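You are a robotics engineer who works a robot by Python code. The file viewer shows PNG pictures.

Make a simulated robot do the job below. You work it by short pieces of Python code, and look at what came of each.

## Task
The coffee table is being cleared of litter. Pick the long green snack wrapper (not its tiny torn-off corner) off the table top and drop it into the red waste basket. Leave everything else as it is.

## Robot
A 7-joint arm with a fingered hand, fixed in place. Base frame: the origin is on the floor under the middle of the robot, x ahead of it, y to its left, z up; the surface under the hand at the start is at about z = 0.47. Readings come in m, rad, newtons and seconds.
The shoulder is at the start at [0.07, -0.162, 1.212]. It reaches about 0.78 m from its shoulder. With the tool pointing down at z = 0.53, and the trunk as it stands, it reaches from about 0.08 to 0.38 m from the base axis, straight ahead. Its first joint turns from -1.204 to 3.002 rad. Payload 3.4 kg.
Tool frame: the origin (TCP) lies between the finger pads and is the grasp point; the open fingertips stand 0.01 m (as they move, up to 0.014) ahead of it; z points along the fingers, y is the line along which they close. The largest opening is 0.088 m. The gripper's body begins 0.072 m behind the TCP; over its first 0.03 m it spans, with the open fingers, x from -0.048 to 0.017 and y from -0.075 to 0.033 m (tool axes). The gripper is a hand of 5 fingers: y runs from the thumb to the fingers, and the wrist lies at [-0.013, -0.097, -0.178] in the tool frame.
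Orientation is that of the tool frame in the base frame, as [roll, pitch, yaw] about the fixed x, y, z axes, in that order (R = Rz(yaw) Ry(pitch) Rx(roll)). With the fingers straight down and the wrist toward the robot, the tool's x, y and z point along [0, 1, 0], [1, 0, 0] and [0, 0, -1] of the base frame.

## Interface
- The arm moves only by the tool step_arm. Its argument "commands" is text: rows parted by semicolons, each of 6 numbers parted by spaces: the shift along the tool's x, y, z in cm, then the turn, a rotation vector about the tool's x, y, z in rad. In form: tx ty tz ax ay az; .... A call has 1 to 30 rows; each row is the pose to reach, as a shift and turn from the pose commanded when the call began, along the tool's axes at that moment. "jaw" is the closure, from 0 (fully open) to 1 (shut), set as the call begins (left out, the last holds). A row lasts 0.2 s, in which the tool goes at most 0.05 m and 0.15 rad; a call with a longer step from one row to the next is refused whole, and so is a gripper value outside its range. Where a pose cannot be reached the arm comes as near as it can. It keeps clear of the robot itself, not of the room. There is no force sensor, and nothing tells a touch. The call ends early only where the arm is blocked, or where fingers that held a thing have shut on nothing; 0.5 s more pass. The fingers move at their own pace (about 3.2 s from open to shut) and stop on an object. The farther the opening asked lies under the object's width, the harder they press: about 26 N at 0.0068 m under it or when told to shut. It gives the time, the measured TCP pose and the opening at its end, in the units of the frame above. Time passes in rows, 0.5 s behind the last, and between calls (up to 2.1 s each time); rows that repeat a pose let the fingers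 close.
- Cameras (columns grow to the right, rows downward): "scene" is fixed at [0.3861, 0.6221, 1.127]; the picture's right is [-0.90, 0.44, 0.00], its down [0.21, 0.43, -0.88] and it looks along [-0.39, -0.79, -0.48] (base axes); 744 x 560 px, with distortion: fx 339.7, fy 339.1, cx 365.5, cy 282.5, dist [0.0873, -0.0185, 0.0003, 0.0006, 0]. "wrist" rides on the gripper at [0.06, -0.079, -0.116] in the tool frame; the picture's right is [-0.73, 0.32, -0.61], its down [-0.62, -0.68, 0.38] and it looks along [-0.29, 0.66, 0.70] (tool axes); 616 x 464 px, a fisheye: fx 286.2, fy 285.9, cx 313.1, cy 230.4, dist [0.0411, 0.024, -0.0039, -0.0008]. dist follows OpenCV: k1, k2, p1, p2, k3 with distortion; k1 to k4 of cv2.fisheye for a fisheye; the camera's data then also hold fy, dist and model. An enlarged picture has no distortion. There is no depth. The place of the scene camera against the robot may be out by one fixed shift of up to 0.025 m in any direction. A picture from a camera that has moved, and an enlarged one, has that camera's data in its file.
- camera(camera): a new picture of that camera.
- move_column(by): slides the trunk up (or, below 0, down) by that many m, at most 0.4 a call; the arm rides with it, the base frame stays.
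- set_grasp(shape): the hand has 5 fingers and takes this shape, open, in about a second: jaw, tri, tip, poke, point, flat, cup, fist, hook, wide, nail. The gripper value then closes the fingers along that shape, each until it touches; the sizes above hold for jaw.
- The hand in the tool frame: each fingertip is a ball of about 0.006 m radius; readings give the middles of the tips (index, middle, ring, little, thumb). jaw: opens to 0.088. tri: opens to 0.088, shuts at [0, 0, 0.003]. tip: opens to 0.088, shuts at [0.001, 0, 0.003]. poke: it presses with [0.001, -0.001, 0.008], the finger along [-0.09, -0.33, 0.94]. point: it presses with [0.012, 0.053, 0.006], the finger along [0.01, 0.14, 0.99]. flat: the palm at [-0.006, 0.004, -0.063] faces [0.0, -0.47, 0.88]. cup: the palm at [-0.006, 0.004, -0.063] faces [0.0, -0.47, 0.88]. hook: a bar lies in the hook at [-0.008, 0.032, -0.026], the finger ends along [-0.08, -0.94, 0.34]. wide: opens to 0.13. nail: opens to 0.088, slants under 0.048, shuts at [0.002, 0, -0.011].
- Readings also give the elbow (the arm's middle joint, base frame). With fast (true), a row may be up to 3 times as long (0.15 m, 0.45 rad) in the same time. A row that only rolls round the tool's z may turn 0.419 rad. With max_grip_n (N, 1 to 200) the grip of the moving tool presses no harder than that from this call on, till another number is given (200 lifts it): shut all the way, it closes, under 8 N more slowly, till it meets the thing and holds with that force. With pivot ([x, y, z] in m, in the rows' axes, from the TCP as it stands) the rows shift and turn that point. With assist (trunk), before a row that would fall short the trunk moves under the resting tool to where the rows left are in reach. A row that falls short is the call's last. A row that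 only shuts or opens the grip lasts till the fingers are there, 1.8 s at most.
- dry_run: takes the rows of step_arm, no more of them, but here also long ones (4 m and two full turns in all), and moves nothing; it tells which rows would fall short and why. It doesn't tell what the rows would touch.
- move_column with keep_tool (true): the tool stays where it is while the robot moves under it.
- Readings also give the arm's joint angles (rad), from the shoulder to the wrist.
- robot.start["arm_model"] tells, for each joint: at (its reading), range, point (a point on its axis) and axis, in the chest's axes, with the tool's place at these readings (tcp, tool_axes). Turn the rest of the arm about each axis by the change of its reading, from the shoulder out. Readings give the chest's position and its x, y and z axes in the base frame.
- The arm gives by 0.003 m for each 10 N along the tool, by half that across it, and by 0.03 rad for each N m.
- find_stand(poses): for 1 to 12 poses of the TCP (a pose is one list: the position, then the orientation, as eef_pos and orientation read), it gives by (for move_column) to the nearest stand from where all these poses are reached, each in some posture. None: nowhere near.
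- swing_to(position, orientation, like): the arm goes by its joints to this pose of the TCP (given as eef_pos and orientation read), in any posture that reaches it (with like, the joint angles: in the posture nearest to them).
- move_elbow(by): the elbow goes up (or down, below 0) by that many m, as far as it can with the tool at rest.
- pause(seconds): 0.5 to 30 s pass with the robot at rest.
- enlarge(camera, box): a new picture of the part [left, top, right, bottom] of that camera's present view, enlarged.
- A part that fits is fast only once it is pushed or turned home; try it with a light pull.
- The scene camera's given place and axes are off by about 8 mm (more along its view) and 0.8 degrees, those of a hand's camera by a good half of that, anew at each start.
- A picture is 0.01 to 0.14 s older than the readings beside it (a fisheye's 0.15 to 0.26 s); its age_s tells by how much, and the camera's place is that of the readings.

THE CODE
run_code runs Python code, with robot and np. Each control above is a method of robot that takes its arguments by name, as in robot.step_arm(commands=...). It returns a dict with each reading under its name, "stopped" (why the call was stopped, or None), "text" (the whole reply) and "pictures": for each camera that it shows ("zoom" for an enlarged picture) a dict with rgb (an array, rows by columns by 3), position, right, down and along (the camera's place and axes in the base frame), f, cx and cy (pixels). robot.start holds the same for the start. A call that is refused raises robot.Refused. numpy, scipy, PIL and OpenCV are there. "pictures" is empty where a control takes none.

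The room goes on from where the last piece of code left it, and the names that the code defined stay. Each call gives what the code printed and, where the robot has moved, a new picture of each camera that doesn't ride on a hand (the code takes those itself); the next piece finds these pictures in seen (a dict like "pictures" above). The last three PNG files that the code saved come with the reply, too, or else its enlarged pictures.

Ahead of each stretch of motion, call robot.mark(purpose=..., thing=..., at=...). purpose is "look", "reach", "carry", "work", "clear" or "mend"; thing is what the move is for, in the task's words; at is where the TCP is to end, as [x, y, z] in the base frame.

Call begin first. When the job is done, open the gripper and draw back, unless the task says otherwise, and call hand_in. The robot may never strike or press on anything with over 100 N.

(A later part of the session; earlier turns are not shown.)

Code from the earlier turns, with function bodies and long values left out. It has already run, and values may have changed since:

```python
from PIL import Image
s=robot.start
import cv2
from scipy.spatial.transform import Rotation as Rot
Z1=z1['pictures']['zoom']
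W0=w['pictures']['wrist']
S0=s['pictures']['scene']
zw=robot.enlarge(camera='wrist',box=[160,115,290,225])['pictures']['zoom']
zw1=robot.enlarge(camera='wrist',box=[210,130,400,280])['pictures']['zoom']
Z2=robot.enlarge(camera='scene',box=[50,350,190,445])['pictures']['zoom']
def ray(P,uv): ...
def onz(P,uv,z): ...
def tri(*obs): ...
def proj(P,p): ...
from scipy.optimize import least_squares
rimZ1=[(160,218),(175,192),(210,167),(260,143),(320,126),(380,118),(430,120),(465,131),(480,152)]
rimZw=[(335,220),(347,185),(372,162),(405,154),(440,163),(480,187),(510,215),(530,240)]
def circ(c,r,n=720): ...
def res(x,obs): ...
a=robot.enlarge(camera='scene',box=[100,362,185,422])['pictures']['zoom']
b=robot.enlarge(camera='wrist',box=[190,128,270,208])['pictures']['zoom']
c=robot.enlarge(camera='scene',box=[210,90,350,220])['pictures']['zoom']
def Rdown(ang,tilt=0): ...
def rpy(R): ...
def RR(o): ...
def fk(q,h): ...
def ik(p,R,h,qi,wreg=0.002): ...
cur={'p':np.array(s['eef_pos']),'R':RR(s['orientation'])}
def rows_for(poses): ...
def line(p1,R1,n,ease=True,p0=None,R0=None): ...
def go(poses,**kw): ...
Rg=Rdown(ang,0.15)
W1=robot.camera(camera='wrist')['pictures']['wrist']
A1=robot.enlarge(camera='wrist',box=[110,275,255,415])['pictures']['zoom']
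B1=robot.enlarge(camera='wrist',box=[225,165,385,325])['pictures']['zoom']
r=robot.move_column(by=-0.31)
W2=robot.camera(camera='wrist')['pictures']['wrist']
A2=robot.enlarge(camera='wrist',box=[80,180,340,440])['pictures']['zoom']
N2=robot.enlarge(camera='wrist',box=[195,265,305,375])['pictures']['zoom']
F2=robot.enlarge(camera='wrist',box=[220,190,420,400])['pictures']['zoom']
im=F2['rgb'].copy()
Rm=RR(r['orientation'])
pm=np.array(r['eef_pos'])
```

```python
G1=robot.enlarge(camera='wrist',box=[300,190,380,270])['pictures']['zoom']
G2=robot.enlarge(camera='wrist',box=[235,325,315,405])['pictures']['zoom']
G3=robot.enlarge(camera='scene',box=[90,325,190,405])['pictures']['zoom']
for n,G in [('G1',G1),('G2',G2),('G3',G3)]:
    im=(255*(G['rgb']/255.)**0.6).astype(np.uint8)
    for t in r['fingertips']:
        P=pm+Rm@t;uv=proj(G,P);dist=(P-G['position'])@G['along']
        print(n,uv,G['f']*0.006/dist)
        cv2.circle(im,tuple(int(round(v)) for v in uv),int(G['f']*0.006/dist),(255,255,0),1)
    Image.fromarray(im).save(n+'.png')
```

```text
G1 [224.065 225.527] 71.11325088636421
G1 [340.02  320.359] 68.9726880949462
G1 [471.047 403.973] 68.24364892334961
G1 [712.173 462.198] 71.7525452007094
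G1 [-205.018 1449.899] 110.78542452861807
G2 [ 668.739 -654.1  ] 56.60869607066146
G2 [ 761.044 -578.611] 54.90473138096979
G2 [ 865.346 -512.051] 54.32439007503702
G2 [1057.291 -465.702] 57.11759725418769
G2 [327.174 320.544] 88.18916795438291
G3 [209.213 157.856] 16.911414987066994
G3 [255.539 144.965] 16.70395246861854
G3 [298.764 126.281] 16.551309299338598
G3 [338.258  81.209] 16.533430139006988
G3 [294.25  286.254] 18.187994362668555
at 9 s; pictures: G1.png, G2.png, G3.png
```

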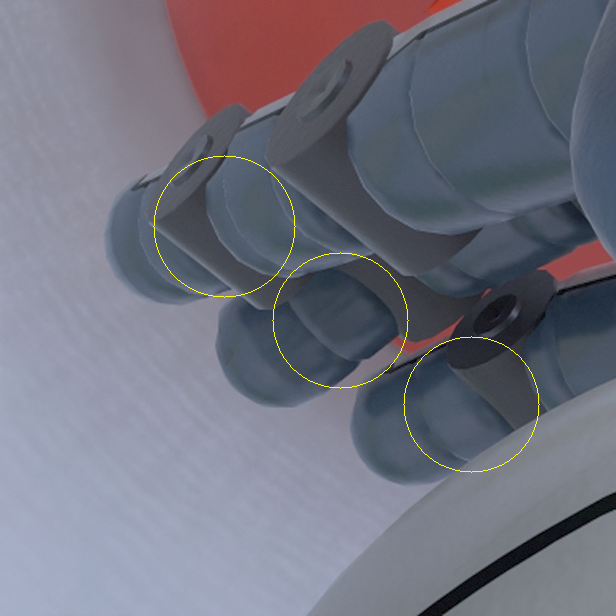

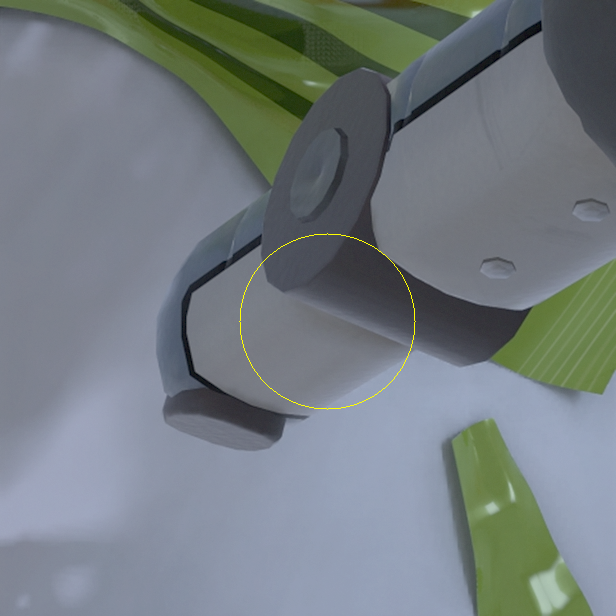

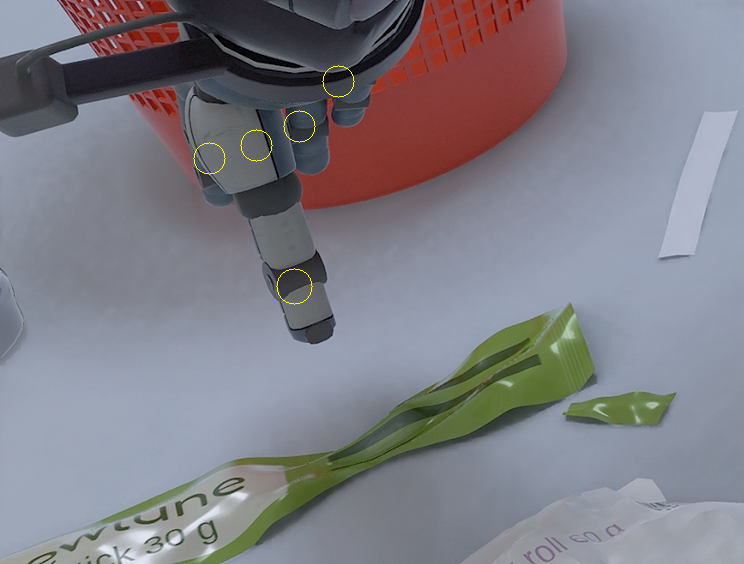

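```python
SC='s';WR='w'
tracks={
'wA':[(Z2,(51,459)),(b,(393,62)),(A1,(128,168)),(A2,(129,99))],
'wB':[(Z2,(43,376)),(b,(509,138)),(A1,(216,87)),(A2,(236,32))],
'wC':[(a,(606,67)),(b,(341,594)),(A1,(568,296))],
'wD':[(Z2,(648,182)),(b,(198,500)),(A1,(517,384)),(A2,(574,365))],
'milk':[(Z2,(335,494)),(zw,(197,141)),(A1,(96,473)),(A2,(52,486))],
't1':[(Z2,(714,195)),(b,(86,514)),(A1,(515,458)),(A2,(581,448))],
't2':[(Z2,(700,220)),(b,(58,466)),(A1,(485,475)),(A2,(553,471))],
'l1':[(a,(238,313)),(A1,(364,283)),(N2,(177,258))],
'l2':[(b,(371,339)),(A1,(395,238)),(N2,(254,146))],
'st1':[(N2,(265,276)),(A1,(393,286)),(b,(313,333))],
'st2':[(N2,(287,247)),(A1,(401,277)),(b,(327,341)),(a,(291,269))],
's1':[(G3,(659,258)),(zw1,(71,360)),(F2,(427,427))],
's2':[(G3,(695,254)),(zw1,(58,369)),(F2,(446,457))],
's3':[(G3,(704,112)),(zw1,(160,463))],
's4':[(G3,(738,111)),(zw1,(148,473))],
'e':[(a,(160,305)),(b,(374,286)),(A1,(358,238)),(N2,(157,119))],
'g':[(a,(133,362)),(b,(342,248)),(A1,(324,252)),(N2,(43,156))],
'se1':[(a,(565,142)),(b,(258,478)),(A1,(508,347))],
'corner':[(S0,(318,306)),(W0,(154,436))],
}
def adj(P,x):
    isS=np.allclose(P['position'],S0['position'],atol=1e-3)
    d=x[6:12] if isS else x[:6]
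    Rc=np.c_[P['right'],P['down'],P['along']]
    Q=dict(P);Q['position']=P['position']+Rc@d[:3];R2=Rc@Rot.from_rotvec(d[3:]).as_matrix()
    Q['right'],Q['down'],Q['along']=R2.T
    return Q
ft=np.array(r['fingertips']);ps,Rs=np.array(s['eef_pos']),RR(s['orientation'])
tips=[(G1,(172,238),pm,Rm,ft[0]),(G1,(281,342),pm,Rm,ft[1]),(G1,(416,420),pm,Rm,ft[2]),(G2,(245,333),pm,Rm,ft[4]),
(G3,(219,190),pm,Rm,ft[0]),(G3,(312,159),pm,Rm,ft[2]),(G3,(348,112),pm,Rm,ft[3]),(G3,(313,324),pm,Rm,ft[4]),(c,(362,483),ps,Rs,ft[4]),(c,(201,509),ps,Rs,ft[0])]
names=list(tracks)
def perr(P,uv,X):
    o,d=ray(P,uv);v=X-o;L=np.linalg.norm(v);return np.cross(d,v)/np.hypot(0.0005,0.0012*L)
def fba(x,sz):
    out=[x[:3]/0.004,x[3:6]/0.007,x[6:9]/0.015,x[9:12]/0.012,[x[12]/sz]]
    for i,n in enumerate(names):
        for P,uv in tracks[n]: out.append(perr(adj(P,x),uv,x[13+3*i:16+3*i]))
    for P,uv,p_,R_,t in tips: out.append(perr(adj(P,x),uv,p_+R_@(t+[0,0,x[12]])))
    return np.concatenate(out)
x0=np.r_[np.zeros(13),np.concatenate([tri(*tracks[n])[0] for n in names])]
np.set_printoptions(precision=4)
for sz in [0.005,0.0005]:
    sol=least_squares(fba,x0,args=(sz,),loss='soft_l1');X=sol.x
    sd=np.sqrt(np.diag(np.linalg.inv(sol.jac.T@sol.jac)))
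    print(sz,sol.cost,X[:13]);
    for i,n in enumerate(names): print(n,X[13+3*i:16+3*i],sd[13+3*i:16+3*i])
```

```text
0.005 20.300400398450208 [ 0.0007  0.0012  0.0003  0.0021  0.0001 -0.0117  0.0057 -0.0051 -0.0078 -0.0008 -0.002   0.0083  0.0058]
wA [ 0.7541 -0.1612  0.4685] [0.0013 0.001  0.0041]
wB [ 0.7645 -0.2108  0.4715] [0.0013 0.001  0.004 ]
wC [ 0.5429 -0.2744  0.4691] [0.0009 0.001  0.0041]
wD [ 0.533  -0.2239  0.4734] [0.0008 0.0009 0.0039]
milk [ 0.6474 -0.0849  0.473 ] [0.0009 0.0011 0.004 ]
t1 [ 0.5065 -0.2026  0.4677] [0.0008 0.0009 0.0039]
t2 [ 0.5133 -0.1874  0.4681] [0.0008 0.0009 0.0039]
l1 [ 0.631  -0.2018  0.4767] [0.0008 0.0011 0.0043]
l2 [ 0.6373 -0.2262  0.4691] [0.0009 0.001  0.0041]
st1 [ 0.6194 -0.2114  0.4721] [0.0009 0.0009 0.0041]
st2 [ 0.6202 -0.2167  0.4734] [0.0009 0.0009 0.004 ]
s1 [ 0.5096 -0.2883  0.4679] [0.0008 0.0009 0.0039]
s2 [ 0.4973 -0.2858  0.4674] [0.0008 0.0009 0.0039]
s3 [ 0.4883 -0.3832  0.4687] [0.0015 0.0012 0.0044]
s4 [ 0.4759 -0.3799  0.4676] [0.0015 0.0012 0.0045]
e [ 0.6504 -0.2137  0.4769] [0.0009 0.001  0.004 ]
g [ 0.6569 -0.198   0.4739] [0.0009 0.0009 0.004 ]
se1 [ 0.5507 -0.2316  0.4787] [0.0009 0.0009 0.004 ]
corner [ 0.0737 -0.3934  0.4644] [0.0012 0.0014 0.005 ]
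0.0005 21.650939590576154 [ 0.0042 -0.0009 -0.0035  0.0019 -0.0003 -0.0121  0.0053 -0.0096 -0.0092  0.     -0.0018  0.008   0.0001]
wA [ 0.753  -0.1612  0.4745] [0.0011 0.0011 0.0018]
wB [ 0.7634 -0.2108  0.4775] [0.0011 0.001  0.0017]
wC [ 0.5422 -0.2743  0.4753] [0.0008 0.001  0.0016]
wD [ 0.5323 -0.2239  0.4795] [0.0006 0.0009 0.0014]
milk [ 0.6465 -0.0852  0.479 ] [0.0007 0.0012 0.0017]
t1 [ 0.5058 -0.2027  0.4737] [0.0007 0.001  0.0012]
t2 [ 0.5126 -0.1875  0.4742] [0.0007 0.0009 0.0013]
l1 [ 0.6301 -0.2018  0.4828] [0.0006 0.0011 0.0023]
l2 [ 0.6364 -0.2261  0.4752] [0.0007 0.001  0.0017]
st1 [ 0.6185 -0.2115  0.4782] [0.0007 0.0009 0.0016]
st2 [ 0.6194 -0.2167  0.4795] [0.0007 0.0009 0.0016]
s1 [ 0.509  -0.2883  0.4739] [0.0007 0.001  0.0013]
s2 [ 0.4967 -0.2857  0.4734] [0.0007 0.0009 0.0012]
s3 [ 0.4876 -0.383   0.4749] [0.0014 0.0012 0.0023]
s4 [ 0.4752 -0.3797  0.4738] [0.0014 0.0012 0.0024]
e [ 0.6495 -0.2137  0.4829] [0.0007 0.001  0.0016]
g [ 0.6559 -0.198   0.4799] [0.0007 0.0009 0.0015]
se1 [ 0.55   -0.2316  0.4849] [0.0008 0.0009 0.0015]
corner [ 0.0736 -0.3933  0.4708] [0.0013 0.0014 0.0031]
at 9 s; pictures: none, as the robot has not moved
```

```python
def ortho(P,z,cx,cy,half,n=600):
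    Q=adj(P,X);g=np.linspace(-half,half,n)
    xx,yy=np.meshgrid(cx+g,cy-g);D=np.stack([xx,yy,np.full_like(xx,z)],-1)-Q['position']
    zz=D@Q['along'];u=Q['cx']+Q['f']*(D@Q['right'])/zz;v=Q['cy']+Q['f']*(D@Q['down'])/zz
    im=cv2.remap(P['rgb'],u.astype('f4'),v.astype('f4'),cv2.INTER_LINEAR)
    im=(255*(im/255.)**0.7).astype(np.uint8)
    for k in np.arange(-half,half+1e-6,0.01):
        i=int(round((k+half)/(2*half)*(n-1)));col=(255,0,0) if abs(k)<1e-6 else (200,200,200)
        cv2.line(im,(i,0),(i,n),col,1);cv2.line(im,(0,i),(n,i),col,1)
    return im
Image.fromarray(np.vstack([np.hstack([ortho(P,0.476,0.615,-0.218,0.05,500) for P in pr]) for pr in [(A1,N2),(b,a)]])).save('o.png')
Rg0=Rdown(np.radians(18),0)
print(robot.dry_run(commands=rows_for(line([0.613,-0.219,0.50],Rg0,4)+[(np.array([0.613,-0.219,0.465]),Rg0)]))['text'])
q=np.array(r['joint angles'])
for zz in [0.55,0.50,0.465]:
    q,e=ik(np.array([0.613,-0.219,zz]),Rg0,0.9038,q);print(q,e)
```

```text
every row is in reach
fingertips at the last pose, as now bent (base frame): [[0.632, -0.266, 0.464], [0.619, -0.271, 0.463], [0.605, -0.275, 0.466], [0.592, -0.277, 0.482], [0.597, -0.173, 0.465]]
[ 1.4413  0.3314 -2.0762  0.9638  1.1596 -1.3234  2.1081] 2.206116048131156e-05
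[ 1.3157  0.2503 -2.0822  0.7629  1.1476 -1.2263  2.0714] 1.7006218328795465e-05
[ 1.2036  0.1534 -2.0714  0.5163  1.1606 -1.1398  1.9845] 3.861954275109107e-05
at 9 s; pictures: scene, o.png
```

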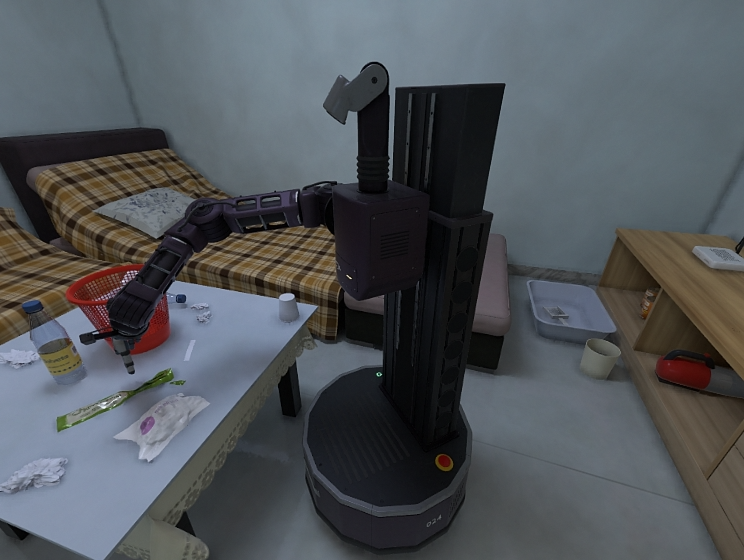

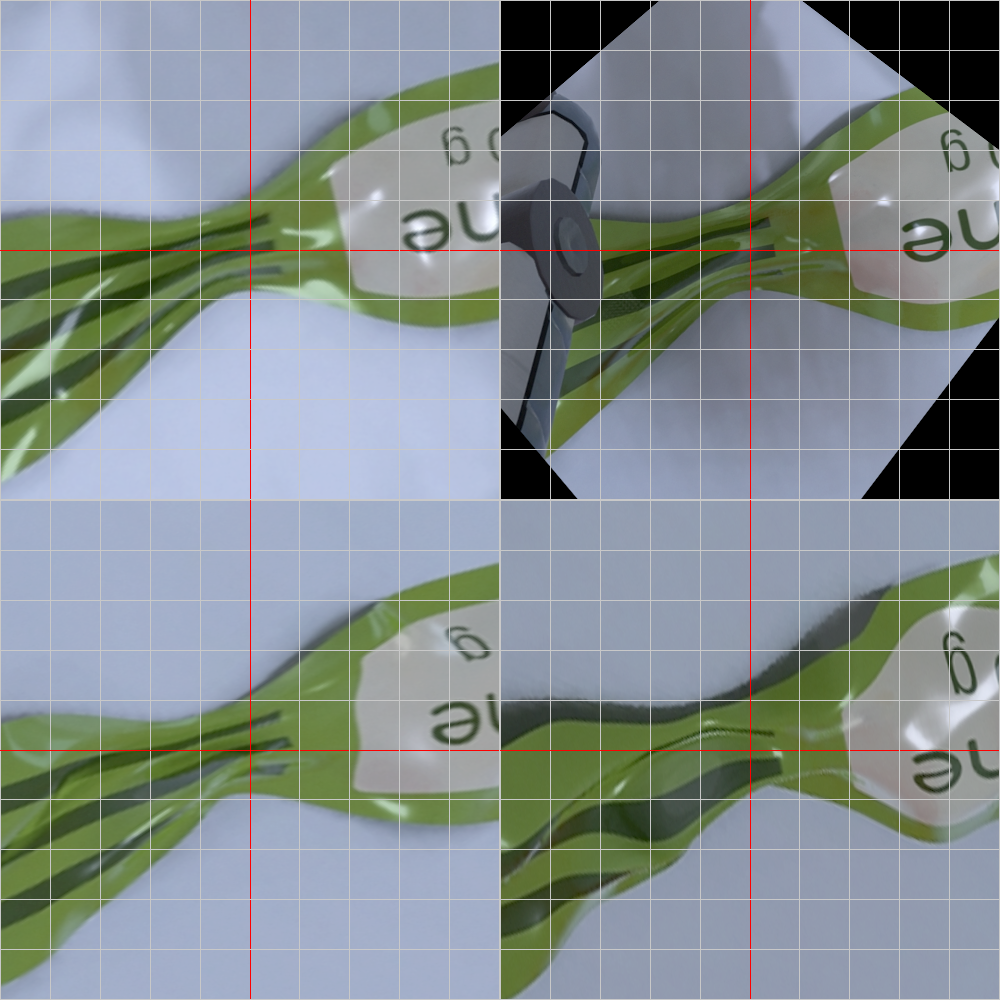

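```python
robot.mark(purpose='reach',thing='long green snack wrapper',at=[0.609,-0.219,0.474])
r=robot.set_grasp(shape='nail');print(r['text'])
cur['p']=np.array(r['eef_pos']);cur['R']=RR(r['orientation'])
Rg0=Rdown(np.radians(19),0)
r=go(line([0.609,-0.219,0.497],Rg0,7),jaw=0.66,max_grip_n=5)
w3=robot.camera(camera='wrist');print(w3['text'])
W3=w3['pictures']['wrist'];Image.fromarray(W3['rgb']).save('w3.png')
def gam(P,n): Image.fromarray((255*(P['rgb']/255.)**0.7).astype(np.uint8)).save(n+'.png')
N3=robot.enlarge(camera='wrist',box=[220,220,380,380])['pictures']['zoom'];gam(N3,'N3')
S3=robot.enlarge(camera='scene',box=[90,350,190,425])['pictures']['zoom'];gam(S3,'S3')
```

```text
clock: 9.5
eef_pos: [0.6106, -0.2178, 0.5731]
orientation: [3.139, -0.151, 0.295]
finger_gap: 0.0879
shape: nail
fingertips: [[-0.0003, 0.0485, 0.0019], [-0.0072, -0.0029, -0.0379], [-0.021, -0.0065, -0.0428], [-0.0312, -0.0074, -0.0461], [0.0003, -0.0495, -0.0004]]
joint angles: [1.522, 0.442, -2.094, 1.229, 1.059, -1.311, 2.349]
elbow: [0.3607, -0.2715, 0.8765]
trunk travel left (down, up): [-0.388, 0.552]
chest position: [0.0015, -0.0011, 0.9038]
chest axes: [[1.0, 0.0, -0.0012], [0.0, 1.0, 0.0014], [0.0012, -0.0014, 1.0]]
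clock: 11.4
eef_pos: [0.6087, -0.2189, 0.4953]
orientation: [-3.137, 0.0, 0.328]
finger_gap: 0.0294
shape: nail
fingertips: [[0.0008, 0.0193, -0.0107], [-0.0079, -0.0029, -0.04], [-0.0203, -0.0055, -0.0464], [-0.0311, -0.0063, -0.0519], [0.0005, -0.0218, -0.0116]]
joint angles: [1.312, 0.272, -2.066, 0.813, 1.114, -1.232, 2.093]
elbow: [0.3613, -0.2218, 0.8118]
joints allow a turn about the tool's z of: [0.175, -1.396]
trunk travel left (down, up): [-0.388, 0.552]
chest position: [0.0015, -0.001, 0.9038]
chest axes: [[1.0, 0.0, -0.0012], [0.0, 1.0, 0.0014], [0.0012, -0.0014, 1.0]]
taken
at 11 s; pictures: scene, w3.png, N3.png, S3.png
```

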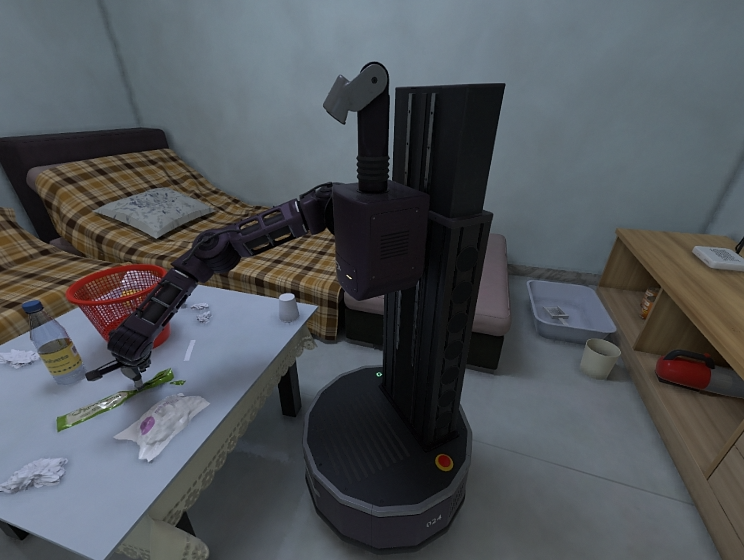

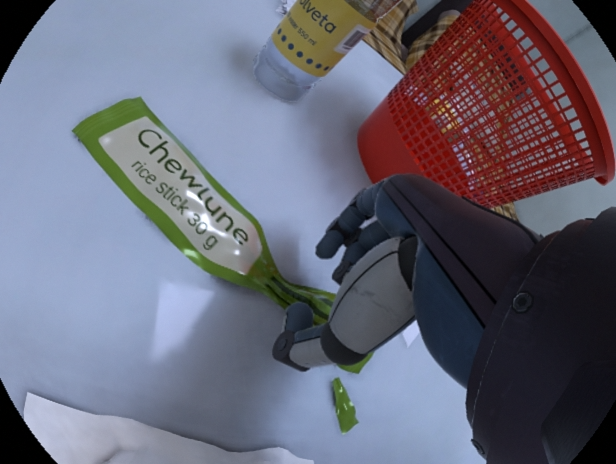

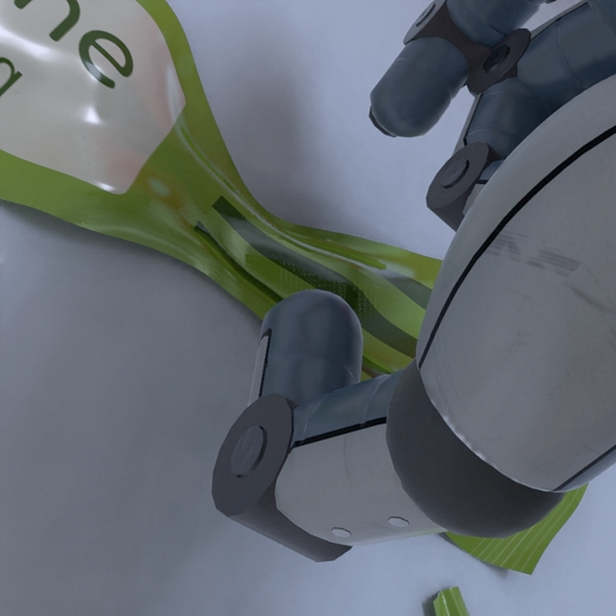

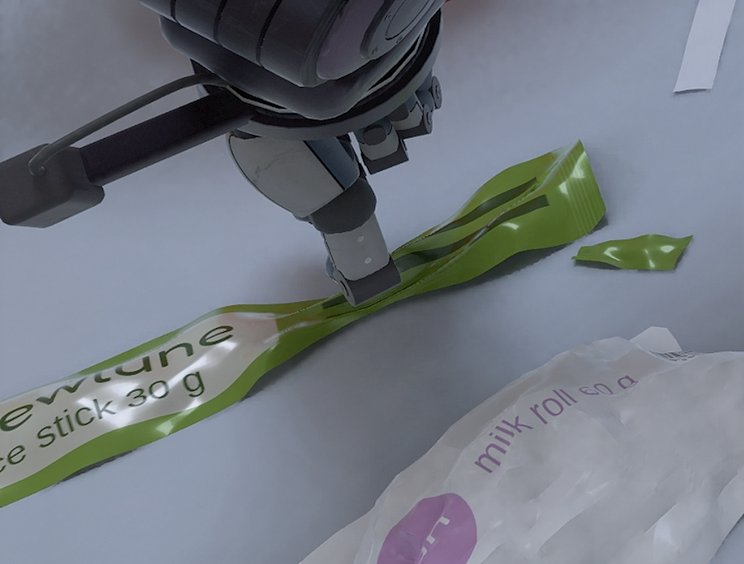

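```python
p3,R3=np.array(r['eef_pos']),RR(r['orientation']);ft3=np.array(r['fingertips'])
print(R3.T@(N3['position']-p3),Rm.T@(N2['position']-pm))
for i in (0,4): print(proj(adj(N3,X),p3+R3@ft3[i]))
for n,uv in {'l1':(122,193),'l2':(185,101),'st1':(197,225),'st2':(216,201),'wD':(532,574)}.items():
    i=names.index(n);print(n,proj(adj(N3,X),X[13+3*i:16+3*i]),uv);tracks[n].append((N3,uv))
for n,uv in {'wA':(72,131),'wB':(141,96),'t1':(358,423),'t2':(342,434),'milk':(28,392)}.items():
    i=names.index(n);print(n,proj(adj(W3,X),X[13+3*i:16+3*i]),uv);tracks[n].append((W3,uv))
tips+=[(N3,(402,104),p3,R3,ft3[0]),(N3,(312,338),p3,R3,ft3[4])]
sol=least_squares(fba,X,args=(0.0005,),loss='soft_l1');X=sol.x
print(sol.cost,X[:13])
for i,n in enumerate(names): print(n,X[13+3*i:16+3*i])
print([p3+R3@ft3[i] for i in (0,4)])
```

```text
[ 0.0618 -0.0806 -0.1167] [ 0.0605 -0.0786 -0.1154]
[408.2388 112.3755]
[322.6569 332.4018]
l1 [138.9841 196.7276] (122, 193)
l2 [196.9057 102.9628] (185, 101)
st1 [209.4553 229.0056] (197, 225)
st2 [231.2289 204.9613] (216, 201)
wD [541.7356 579.1039] (532, 574)
wA [ 73.6962 129.7073] (72, 131)
wB [143.6313  95.1888] (141, 96)
t1 [361.0025 423.0848] (358, 423)
t2 [344.9825 435.9046] (342, 434)
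milk [ 28.8744 394.586 ] (28, 392)
43.41150482438739 [ 0.0029  0.0004 -0.001   0.0012 -0.0018 -0.0106  0.0063 -0.0081 -0.0096 -0.0011 -0.002   0.0067  0.0031]
wA [ 0.7541 -0.1612  0.4694]
wB [ 0.7647 -0.2109  0.4724]
wC [ 0.5426 -0.2742  0.4709]
wD [ 0.5328 -0.2239  0.4749]
milk [ 0.6472 -0.0851  0.4744]
t1 [ 0.5061 -0.2024  0.4691]
t2 [ 0.5131 -0.1876  0.4696]
l1 [ 0.631 -0.202  0.477]
l2 [ 0.6372 -0.2264  0.4701]
st1 [ 0.6193 -0.2115  0.4733]
st2 [ 0.6202 -0.2167  0.4743]
s1 [ 0.5091 -0.2883  0.4701]
s2 [ 0.4968 -0.2858  0.4695]
s3 [ 0.4879 -0.3831  0.4706]
s4 [ 0.4754 -0.3798  0.4695]
e [ 0.65   -0.214   0.4788]
g [ 0.6564 -0.1981  0.4758]
se1 [ 0.5504 -0.2314  0.4806]
corner [ 0.0732 -0.3929  0.4672]
[array([ 0.6157, -0.237 ,  0.5059]), array([ 0.6022, -0.1982,  0.507 ])]
at 11 s; pictures: none, as the robot has not moved
```

```python
def camR(P): return Rot.from_matrix(np.c_[P['right'],P['down'],P['along']]).as_matrix()
mt=Rs.T@(W0['position']-ps);mR=Rs.T@camR(W0);print(mt)
def toolpose(P):
    R=camR(P)@mR.T;return P['position']-R@mt,R
pm2,Rm2=toolpose(W2);p32,R32=toolpose(W3);print(pm2,rpy(Rm2),p32,rpy(R32))
tips=[(P,uv,pm2,Rm2,t) if p_ is pm else (P,uv,p32,R32,t) if p_ is p3 else (P,uv,p_,R_,t) for P,uv,p_,R_,t in tips]
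for sz in (0.003,0.00005):
    sol=least_squares(fba,X,args=(sz,),loss='soft_l1');X=sol.x
    print(sol.cost,X[:13])
    for n in ['t1','t2','s1','s2','l2','st1','st2']: i=names.index(n);print(n,X[13+3*i:16+3*i])
    for P,uv,p_,R_,t in tips: print(uv,proj(adj(P,X),p_+R_@(t+[0,0,X[12]])).round())
```

```text
[ 0.0608 -0.0778 -0.1178]
[ 0.6103 -0.2169  0.5709] [-3.140828987647961, -0.15189146399086306, 0.29462096159944107] [ 0.6088 -0.216   0.4943] [-3.1370418868673458, 0.0006377737724825305, 0.32991578886433337]
28.338029283171416 [-0.0008  0.0037  0.0021  0.0033 -0.0017 -0.0138  0.01   -0.0069 -0.0093 -0.0017 -0.0044  0.0016  0.0061]
t1 [ 0.5054 -0.202   0.4631]
t2 [ 0.5124 -0.1871  0.4634]
s1 [ 0.5088 -0.2883  0.4637]
s2 [ 0.4964 -0.2858  0.4632]
l2 [ 0.6369 -0.2256  0.4639]
st1 [ 0.6189 -0.2108  0.4671]
st2 [ 0.62   -0.2161  0.468 ]
(172, 238) [171. 243.]
(281, 342) [285. 337.]
(416, 420) [413. 421.]
(245, 333) [258. 306.]
(219, 190) [223. 191.]
(312, 159) [311. 160.]
(348, 112) [349. 115.]
(313, 324) [306. 319.]
(362, 483) [363. 482.]
(201, 509) [203. 509.]
(402, 104) [404. 110.]
(312, 338) [316. 334.]
34.13151096280479 [ 0.003   0.0015 -0.0016  0.0028 -0.0026 -0.0125  0.0088 -0.0128 -0.0116 -0.0022 -0.0033  0.0013  0.    ]
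t1 [ 0.5052 -0.2021  0.4689]
t2 [ 0.5121 -0.1872  0.4694]
s1 [ 0.5084 -0.2881  0.4698]
s2 [ 0.496  -0.2856  0.4693]
l2 [ 0.6365 -0.2258  0.4698]
st1 [ 0.6185 -0.2109  0.473 ]
st2 [ 0.6195 -0.2162  0.474 ]
(172, 238) [172. 240.]
(281, 342) [286. 335.]
(416, 420) [415. 419.]
(245, 333) [258. 308.]
(219, 190) [224. 191.]
(312, 159) [312. 159.]
(348, 112) [350. 115.]
(313, 324) [307. 319.]
(362, 483) [363. 482.]
(201, 509) [203. 508.]
(402, 104) [405. 109.]
(312, 338) [316. 334.]
at 11 s; pictures: none, as the robot has not moved
```

```python
robot.mark(purpose='reach',thing='long green snack wrapper',at=[0.610,-0.2215,0.464])
r=go(line([0.610,-0.2215,0.464],Rg0,4))
N4=robot.enlarge(camera='wrist',box=[220,200,380,360])['pictures']['zoom'];gam(N4,'N4')
r=go([(cur['p'],cur['R'])],jaw=1,max_grip_n=5)
N5=robot.enlarge(camera='wrist',box=[220,200,380,360])['pictures']['zoom'];gam(N5,'N5')
S5=robot.enlarge(camera='scene',box=[50,345,190,450])['pictures']['zoom'];gam(S5,'S5')
```

```text
clock: 12.6
eef_pos: [0.609, -0.222, 0.464]
orientation: [-3.139, 0.0, 0.328]
finger_gap: 0.0311
shape: nail
fingertips: [[0.0015, 0.0206, -0.0109], [-0.0079, -0.0025, -0.0388], [-0.0208, -0.0062, -0.0465], [-0.0311, -0.007, -0.0512], [0.0005, -0.0218, -0.0116]]
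joint angles: [1.218, 0.204, -2.047, 0.625, 1.107, -1.161, 2.028]
elbow: [0.3544, -0.2017, 0.7832]
joints allow a turn about the tool's z of: [0.0, -1.396]
trunk travel left (down, up): [-0.388, 0.552]
chest position: [0.0009, -0.0007, 0.9039]
chest axes: [[1.0, 0.0, -0.0005], [0.0, 1.0, 0.0009], [0.0005, -0.0009, 1.0]]
clock: 15.1
eef_pos: [0.6094, -0.2202, 0.4632]
orientation: [-3.138, -0.001, 0.33]
finger_gap: 0.0
shape: nail
fingertips: [[0.0046, -0.002, -0.0128], [-0.0066, -0.0028, -0.0435], [-0.0213, -0.0062, -0.0495], [-0.0303, -0.0072, -0.0538], [0.0009, -0.0126, -0.0128]]
joint angles: [1.216, 0.204, -2.047, 0.625, 1.108, -1.157, 2.028]
elbow: [0.3517, -0.1996, 0.7842]
joints allow a turn about the tool's z of: [0.0, -1.396]
trunk travel left (down, up): [-0.388, 0.552]
chest position: [0.0012, -0.0007, 0.9038]
chest axes: [[1.0, 0.0001, -0.0008], [-0.0001, 1.0, 0.0011], [0.0008, -0.0011, 1.0]]
at 16 s; pictures: scene, N4.png, N5.png, S5.png
```

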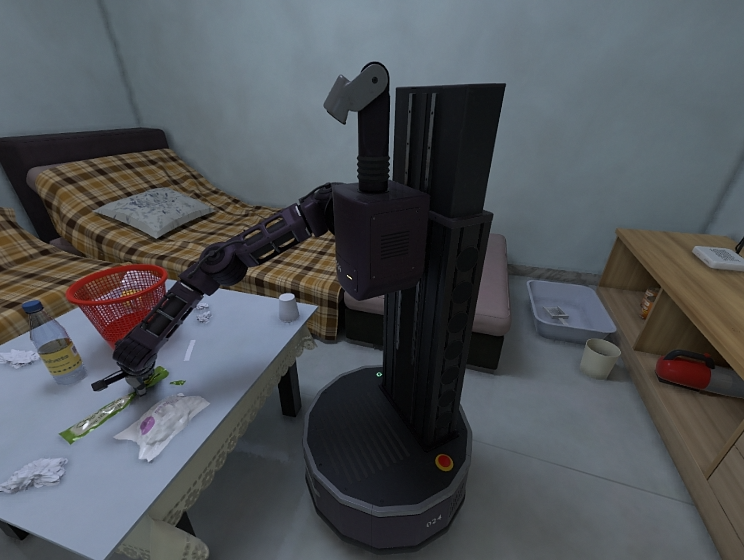

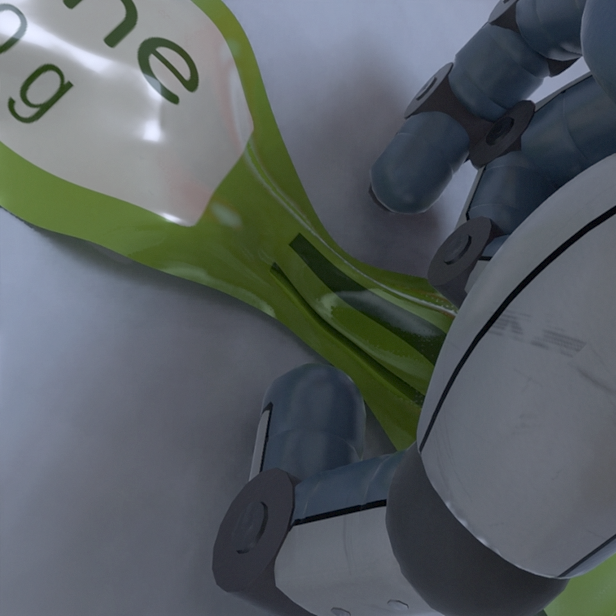

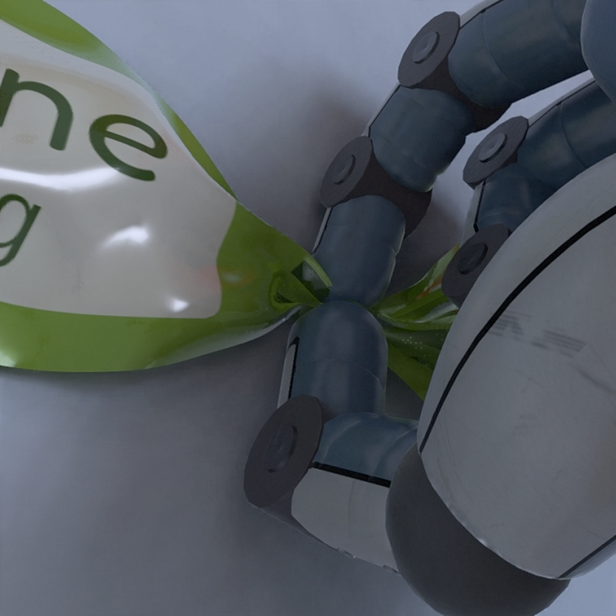

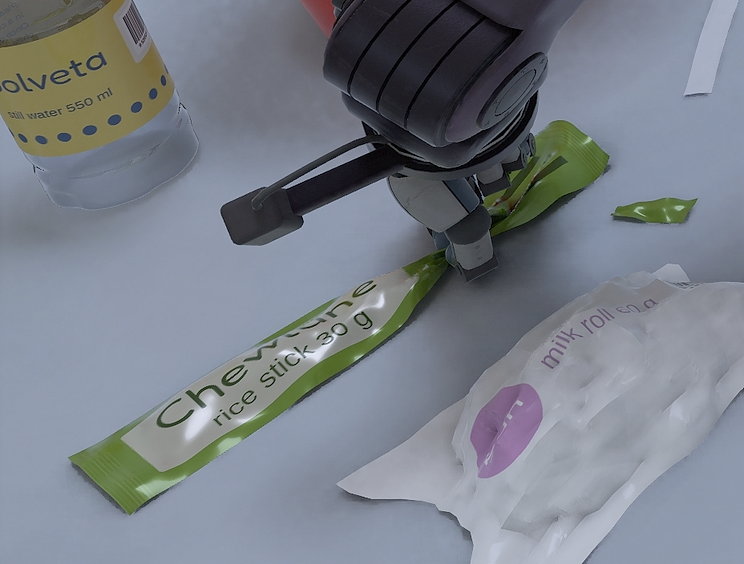

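```python
robot.mark(purpose='carry',thing='long green snack wrapper',at=[0.61,-0.2215,0.58])
p=cur['p'].copy()
r=go([(p+[0,0,dz],Rg0) for dz in (0.008,0.016,0.024,0.034,0.05,0.07,0.093,0.116)])
W6=robot.camera(camera='wrist')['pictures']['wrist'];gam(W6,'W6')
N6=robot.enlarge(camera='wrist',box=[220,200,380,360])['pictures']['zoom'];gam(N6,'N6')
S6=robot.enlarge(camera='scene',box=[30,310,220,450])['pictures']['zoom'];gam(S6,'S6')
```

```text
clock: 17.8
eef_pos: [0.6107, -0.2214, 0.5787]
orientation: [-3.14, 0.0, 0.329]
finger_gap: 0.0
shape: nail
fingertips: [[0.0039, -0.0013, -0.0125], [-0.0067, -0.0021, -0.0477], [-0.0208, -0.004, -0.0536], [-0.0311, -0.0054, -0.059], [0.002, -0.0123, -0.012]]
joint angles: [1.552, 0.367, -2.154, 1.084, 1.227, -1.332, 2.131]
elbow: [0.3692, -0.2486, 0.8851]
joints allow a turn about the tool's z of: [0.349, -1.396]
trunk travel left (down, up): [-0.388, 0.552]
chest position: [0.001, -0.0015, 0.9021]
chest axes: [[1.0, 0.0, -0.0014], [0.0, 1.0, 0.0014], [0.0014, -0.0014, 1.0]]
at 19 s; pictures: scene, W6.png, N6.png, S6.png
```

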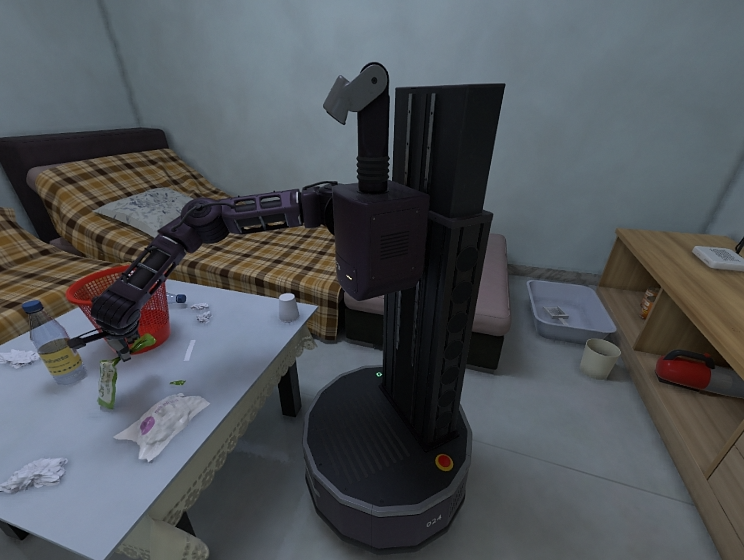

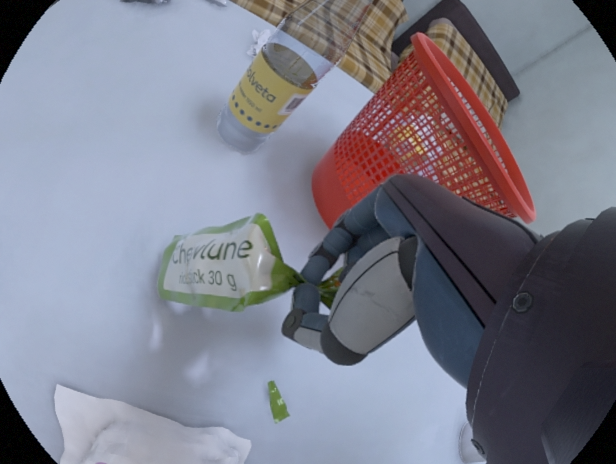

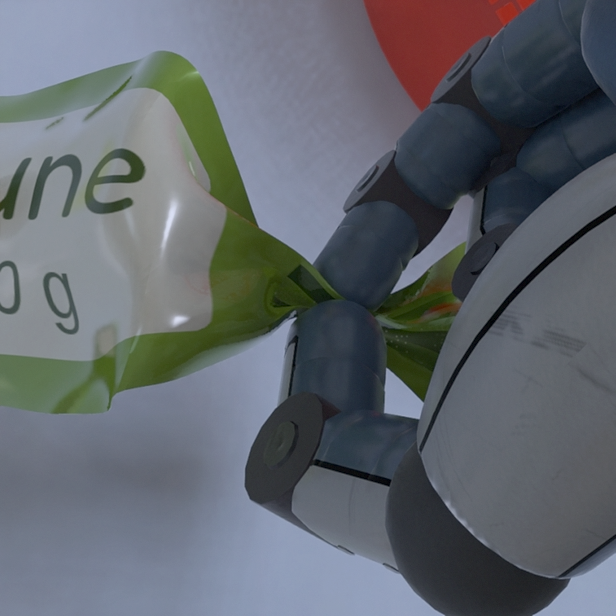

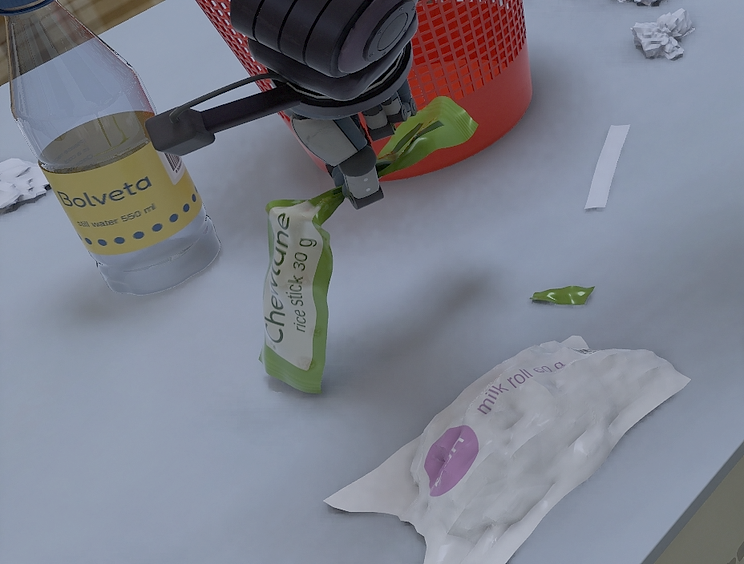

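```python
W6a,S6a=adj(W6,X),adj(S6,X)
print(tri((W6a,(160,296)),(S6a,(320,393))),tri((W6a,(262,213)),(S6a,(268,203))))
for zz in (0.57,0.59,0.61): print(onz(S6a,(440,96),zz),onz(S6a,(478,125),zz))
obs=[(adj(Z1,X),u) for u in rimZ1+[(175,242),(215,253),(270,252),(340,237),(400,217),(450,190),(474,170)]]+[(adj(zw1,X),u) for u in rimZw+[(335,260),(345,300)]]+[(adj(B1,X),u) for u in [(141,230),(155,155),(200,95),(290,59),(370,70),(440,108),(155,305),(200,395),(270,465),(340,505)]]+[(adj(W2,X),u) for u in [(398,20),(551,186)]]+[(W6a,u) for u in [(413,34),(534,220)]]
rr=least_squares(res,[0.63,-0.42,0.65,0.11],args=(obs,));print(rr.x,np.round(rr.fun,3))
print(tri((adj(Z1,X),(55,250)),(adj(zw1,X),(450,68))))
qn=np.array(r['joint angles'])
for h in (1.03,1.06,1.09):
  for yaw,tilt in ((19,0.25),(35,0.25),(19,0.4)):
    q=qn.copy();print(h,yaw,tilt)
    for P,f in (([0.615,-0.24,0.81],0.6),([0.62,-0.33,0.835],1),([0.62,-0.455,0.82],1),([0.62,-0.46,0.68],1)):
        q,e=ik(np.array(P),Rdown(np.radians(19+(yaw-19)*f),tilt*f),h,q);print('  ',q.round(2),round(e,4),fk(q,h)[2][3].round(2))
```

```text
(array([ 0.6576, -0.1819,  0.4678]), [0.0018, 0.0018]) (array([ 0.6545, -0.2178,  0.5871]), [0.0004, 0.0004])
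[ 0.5738 -0.3201  0.57  ] [ 0.5499 -0.2731  0.57  ]
[ 0.5671 -0.287   0.59  ] [ 0.544  -0.2416  0.59  ]
[ 0.5603 -0.2539  0.61  ] [ 0.5381 -0.2102  0.61  ]
[ 0.6162 -0.4583  0.6706  0.1165] [-0.003 -0.002 -0.001  0.005  0.006  0.003 -0.    -0.003 -0.002 -0.001  0.001  0.003 -0.001 -0.    -0.001  0.     0.001 -0.    -0.001 -0.    -0.     0.
  0.001  0.001  0.002  0.002  0.001 -0.001 -0.003 -0.002 -0.001 -0.003  0.001  0.002  0.002  0.001 -0.002 -0.002  0.003 -0.004]
(array([ 0.7641, -0.3534,  0.7003]), [0.0003, 0.0003])
1.03 19 0.25
   [ 1.78  0.55 -2.12  1.37  1.19 -1.38  2.2 ] 0.0 [ 0.34 -0.3   1.07]
   [ 1.84  0.76 -2.14  1.39  1.12 -1.25  2.09] 0.0 [ 0.31 -0.36  1.08]
   [ 1.77  0.89 -2.14  1.1   1.18 -1.01  1.76] 0.0 [ 0.28 -0.39  1.06]
   [ 1.41  0.75 -2.14  0.8   1.16 -0.73  1.85] 0.0 [ 0.31 -0.35  0.98]
1.03 35 0.25
   [ 1.8   0.6  -2.12  1.44  1.14 -1.29  2.09] 0.0 [ 0.33 -0.32  1.08]
   [ 1.86  0.86 -2.13  1.45  1.09 -1.07  1.85] 0.0 [ 0.29 -0.38  1.08]
   [ 1.77  0.97 -2.11  1.13  1.24 -0.84  1.44] 0.0 [ 0.26 -0.4   1.05]
   [ 1.4   0.82 -2.11  0.83  1.23 -0.53  1.53] 0.0 [ 0.29 -0.37  0.98]
1.03 19 0.4
   [ 1.78  0.6  -2.11  1.46  1.11 -1.35  2.3 ] 0.0 [ 0.34 -0.31  1.07]
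   [ 1.84  0.85 -2.13  1.51  0.98 -1.17  2.25] 0.0 [ 0.29 -0.38  1.07]
   [ 1.78  0.98 -2.14  1.23  1.06 -0.91  1.93] 0.0 [ 0.26 -0.4   1.06]
   [ 1.41  0.83 -2.14  0.94  0.96 -0.62  2.11] 0.0 [ 0.29 -0.37  0.98]
1.06 19 0.25
   [ 1.72  0.53 -2.13  1.34  1.16 -1.34  2.23] 0.0 [ 0.35 -0.3   1.09]
   [ 1.78  0.75 -2.15  1.37  1.08 -1.2   2.13] 0.0 [ 0.31 -0.36  1.1 ]
   [ 1.71  0.87 -2.15  1.07  1.16 -0.96  1.8 ] 0.0 [ 0.29 -0.38  1.07]
   [ 1.31  0.68 -2.12  0.66  1.21 -0.66  1.81] 0.0 [ 0.31 -0.34  0.98]
1.06 35 0.25
   [ 1.74  0.59 -2.14  1.42  1.1  -1.25  2.13] 0.0 [ 0.34 -0.31  1.09]
   [ 1.8   0.84 -2.15  1.44  1.04 -1.01  1.9 ] 0.0 [ 0.29 -0.38  1.1 ]
   [ 1.71  0.95 -2.13  1.1   1.22 -0.77  1.49] 0.0 [ 0.27 -0.4   1.07]
   [ 1.31  0.75 -2.1   0.7   1.29 -0.47  1.48] 0.0 [ 0.3  -0.36  0.98]
1.06 19 0.4
   [ 1.72  0.58 -2.13  1.43  1.08 -1.31  2.34] 0.0 [ 0.34 -0.31  1.09]
   [ 1.78  0.83 -2.14  1.49  0.94 -1.13  2.31] 0.0 [ 0.29 -0.37  1.09]
   [ 1.72  0.96 -2.16  1.2   1.03 -0.85  1.98] 0.0 [ 0.27 -0.4   1.07]
   [ 1.33  0.77 -2.14  0.81  0.99 -0.55  2.12] 0.0 [ 0.3  -0.36  0.99]
1.09 19 0.25
   [ 1.66  0.51 -2.15  1.31  1.13 -1.3   2.26] 0.0 [ 0.35 -0.29  1.1 ]
   [ 1.72  0.73 -2.17  1.34  1.05 -1.15  2.18] 0.0 [ 0.31 -0.35  1.11]
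   [ 1.64  0.85 -2.16  1.03  1.15 -0.9   1.84] 0.0 [ 0.29 -0.38  1.09]
   [ 1.18  0.57 -2.04  0.4   1.31 -0.6   1.65] 0.0002 [ 0.32 -0.31  0.97]
1.09 35 0.25
   [ 1.68  0.57 -2.16  1.38  1.06 -1.21  2.17] 0.0 [ 0.34 -0.31  1.1 ]
   [ 1.74  0.82 -2.17  1.41  1.   -0.96  1.96] 0.0 [ 0.3  -0.37  1.11]
   [ 1.64  0.92 -2.15  1.06  1.2  -0.71  1.53] 0.0 [ 0.28 -0.39  1.09]
   [ 1.18  0.66 -2.    0.48  1.43 -0.42  1.29] 0.0002 [ 0.31 -0.33  0.98]
1.09 19 0.4
   [ 1.66  0.56 -2.14  1.39  1.04 -1.27  2.37] 0.0 [ 0.34 -0.31  1.1 ]
   [ 1.71  0.81 -2.16  1.46  0.89 -1.08  2.36] 0.0 [ 0.3  -0.37  1.11]
   [ 1.65  0.93 -2.17  1.15  1.   -0.79  2.04] 0.0 [ 0.27 -0.4   1.09]
   [ 1.22  0.69 -2.13  0.64  1.06 -0.47  2.07] 0.0001 [ 0.3  -0.34  0.99]
at 19 s; pictures: none, as the robot has not moved
```

```python
from scipy.interpolate import CubicSpline
robot.mark(purpose='carry',thing='long green snack wrapper',at=[0.62,-0.454,0.685])
r=robot.move_column(by=0.15);print(r['eef_pos'],r['stopped'])
cur['p']=cur['p']+[0,0,0.149]
W7=robot.camera(camera='wrist')['pictures']['wrist'];gam(W7,'W7')
def green(P,box):
    im=P['rgb'][box[1]:box[3],box[0]:box[2]].astype(int);return int(((im[...,1]>im[...,2]+20)&(im[...,1]>im[...,0]+8)).sum())
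print(green(W7,(255,250,305,310)),green(W6,(255,250,305,310)))
assert green(W7,(255,250,305,310))>200
wp=np.array([cur['p'],[0.612,-0.235,0.80],[0.614,-0.30,0.838],[0.617,-0.39,0.835],[0.62,-0.447,0.785],[0.62,-0.454,0.73],[0.62,-0.454,0.685]])
d=np.r_[0,np.cumsum(np.linalg.norm(np.diff(wp,axis=0),axis=1))];cs=CubicSpline(d/d[-1],wp)
n=16;path=[]
for i in range(1,n+1):
    t=i/n;t=0.4*t+0.6*(3*t*t-2*t**3);f=min(1,t/0.45)
    path.append((cs(t),Rdown(np.radians(19+9*f),0.25*f)))
dr=robot.dry_run(commands=rows_for(path));print(dr['text'])
assert 'every row is in reach' in dr['text']
r=go(path)
W8=robot.camera(camera='wrist')['pictures']['wrist'];gam(W8,'W8')
S8=robot.enlarge(camera='scene',box=[20,215,220,365])['pictures']['zoom'];gam(S8,'S8')
```

```text
[0.6117, -0.2215, 0.7275] None
840 842
every row is in reach
fingertips at the last pose, as now bent (base frame): [[0.621, -0.453, 0.697], [0.604, -0.462, 0.729], [0.59, -0.467, 0.731], [0.579, -0.471, 0.734], [0.615, -0.444, 0.696]]
clock: 24.8
eef_pos: [0.6216, -0.4544, 0.684]
orientation: [-3.138, -0.25, 0.49]
finger_gap: 0.0
shape: nail
fingertips: [[0.0039, -0.0013, -0.0125], [-0.0067, -0.0021, -0.0477], [-0.0208, -0.004, -0.0536], [-0.0311, -0.0054, -0.059], [0.002, -0.0123, -0.012]]
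joint angles: [1.356, 0.763, -2.089, 0.791, 1.147, -0.607, 1.714]
elbow: [0.3024, -0.3585, 0.9857]
joints allow a turn about the tool's z of: [0.349, -0.524]
trunk travel left (down, up): [-0.538, 0.402]
chest position: [0.0003, -0.0024, 1.0528]
chest axes: [[1.0, 0.0, -0.001], [0.0, 1.0, 0.0022], [0.001, -0.0022, 1.0]]
at 25 s; pictures: scene, W7.png, W8.png, S8.png
```

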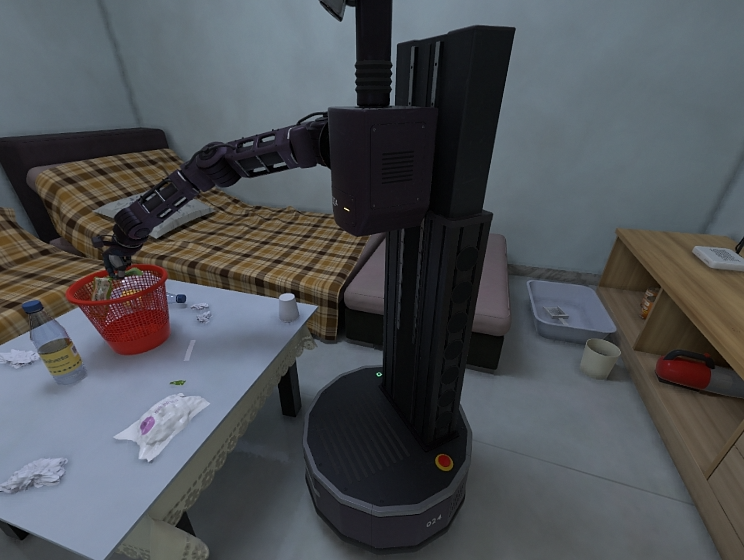

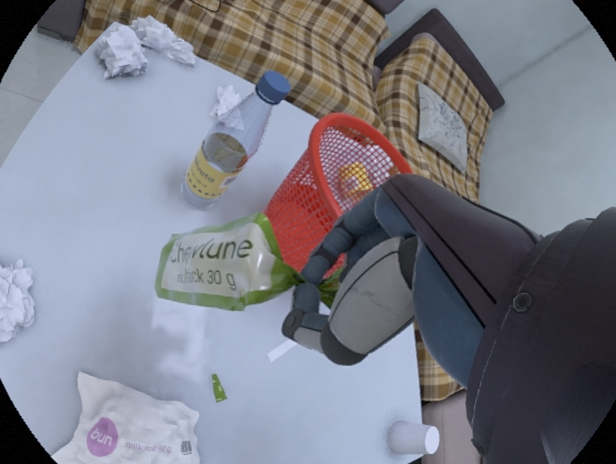

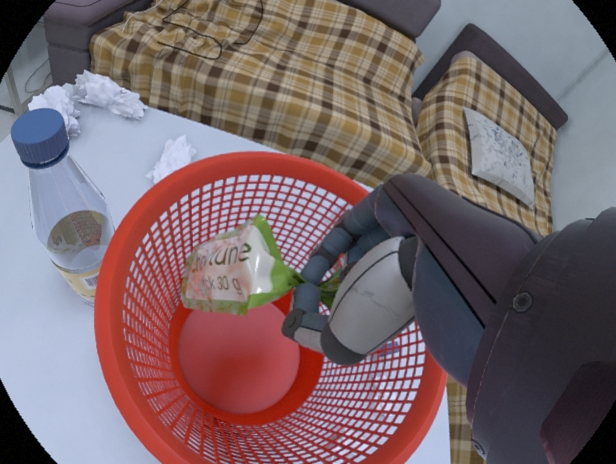

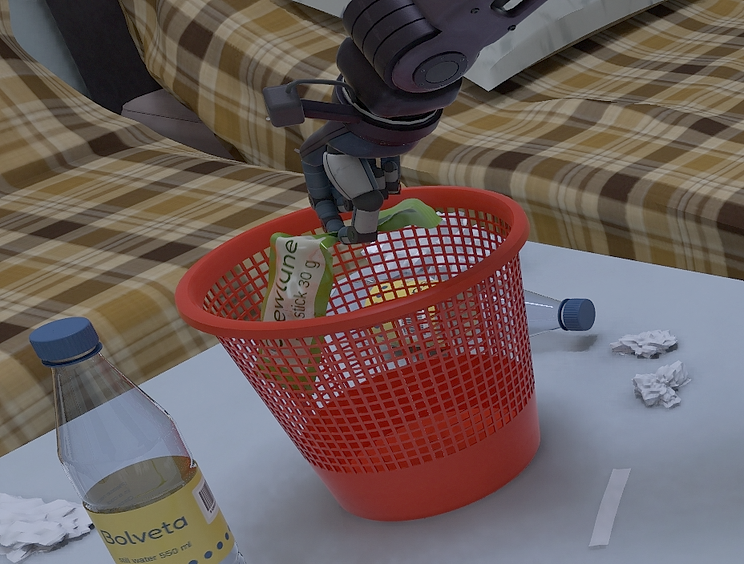

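```python
robot.mark(purpose='clear',thing='long green snack wrapper',at=[0.62,-0.454,0.685])
r=go([(cur['p'],cur['R'])],jaw=0)
W9=robot.camera(camera='wrist')['pictures']['wrist'];gam(W9,'W9')
S9=robot.enlarge(camera='scene',box=[20,215,220,365])['pictures']['zoom'];gam(S9,'S9')
```

```text
clock: 27.6
eef_pos: [0.6217, -0.4544, 0.6838]
orientation: [-3.138, -0.25, 0.49]
finger_gap: 0.081
shape: nail
fingertips: [[0.0001, 0.0489, 0.0023], [-0.007, -0.0034, -0.0403], [-0.0204, -0.0067, -0.0473], [-0.03, -0.007, -0.0509], [0.0002, -0.0493, 0.002]]
joint angles: [1.356, 0.763, -2.089, 0.791, 1.147, -0.607, 1.712]
elbow: [0.3024, -0.3585, 0.9857]
joints allow a turn about the tool's z of: [0.349, -0.524]
trunk travel left (down, up): [-0.538, 0.402]
chest position: [0.0004, -0.0024, 1.0528]
chest axes: [[1.0, 0.0, -0.001], [0.0, 1.0, 0.0022], [0.001, -0.0022, 1.0]]
at 29 s; pictures: scene, W9.png, S9.png
```

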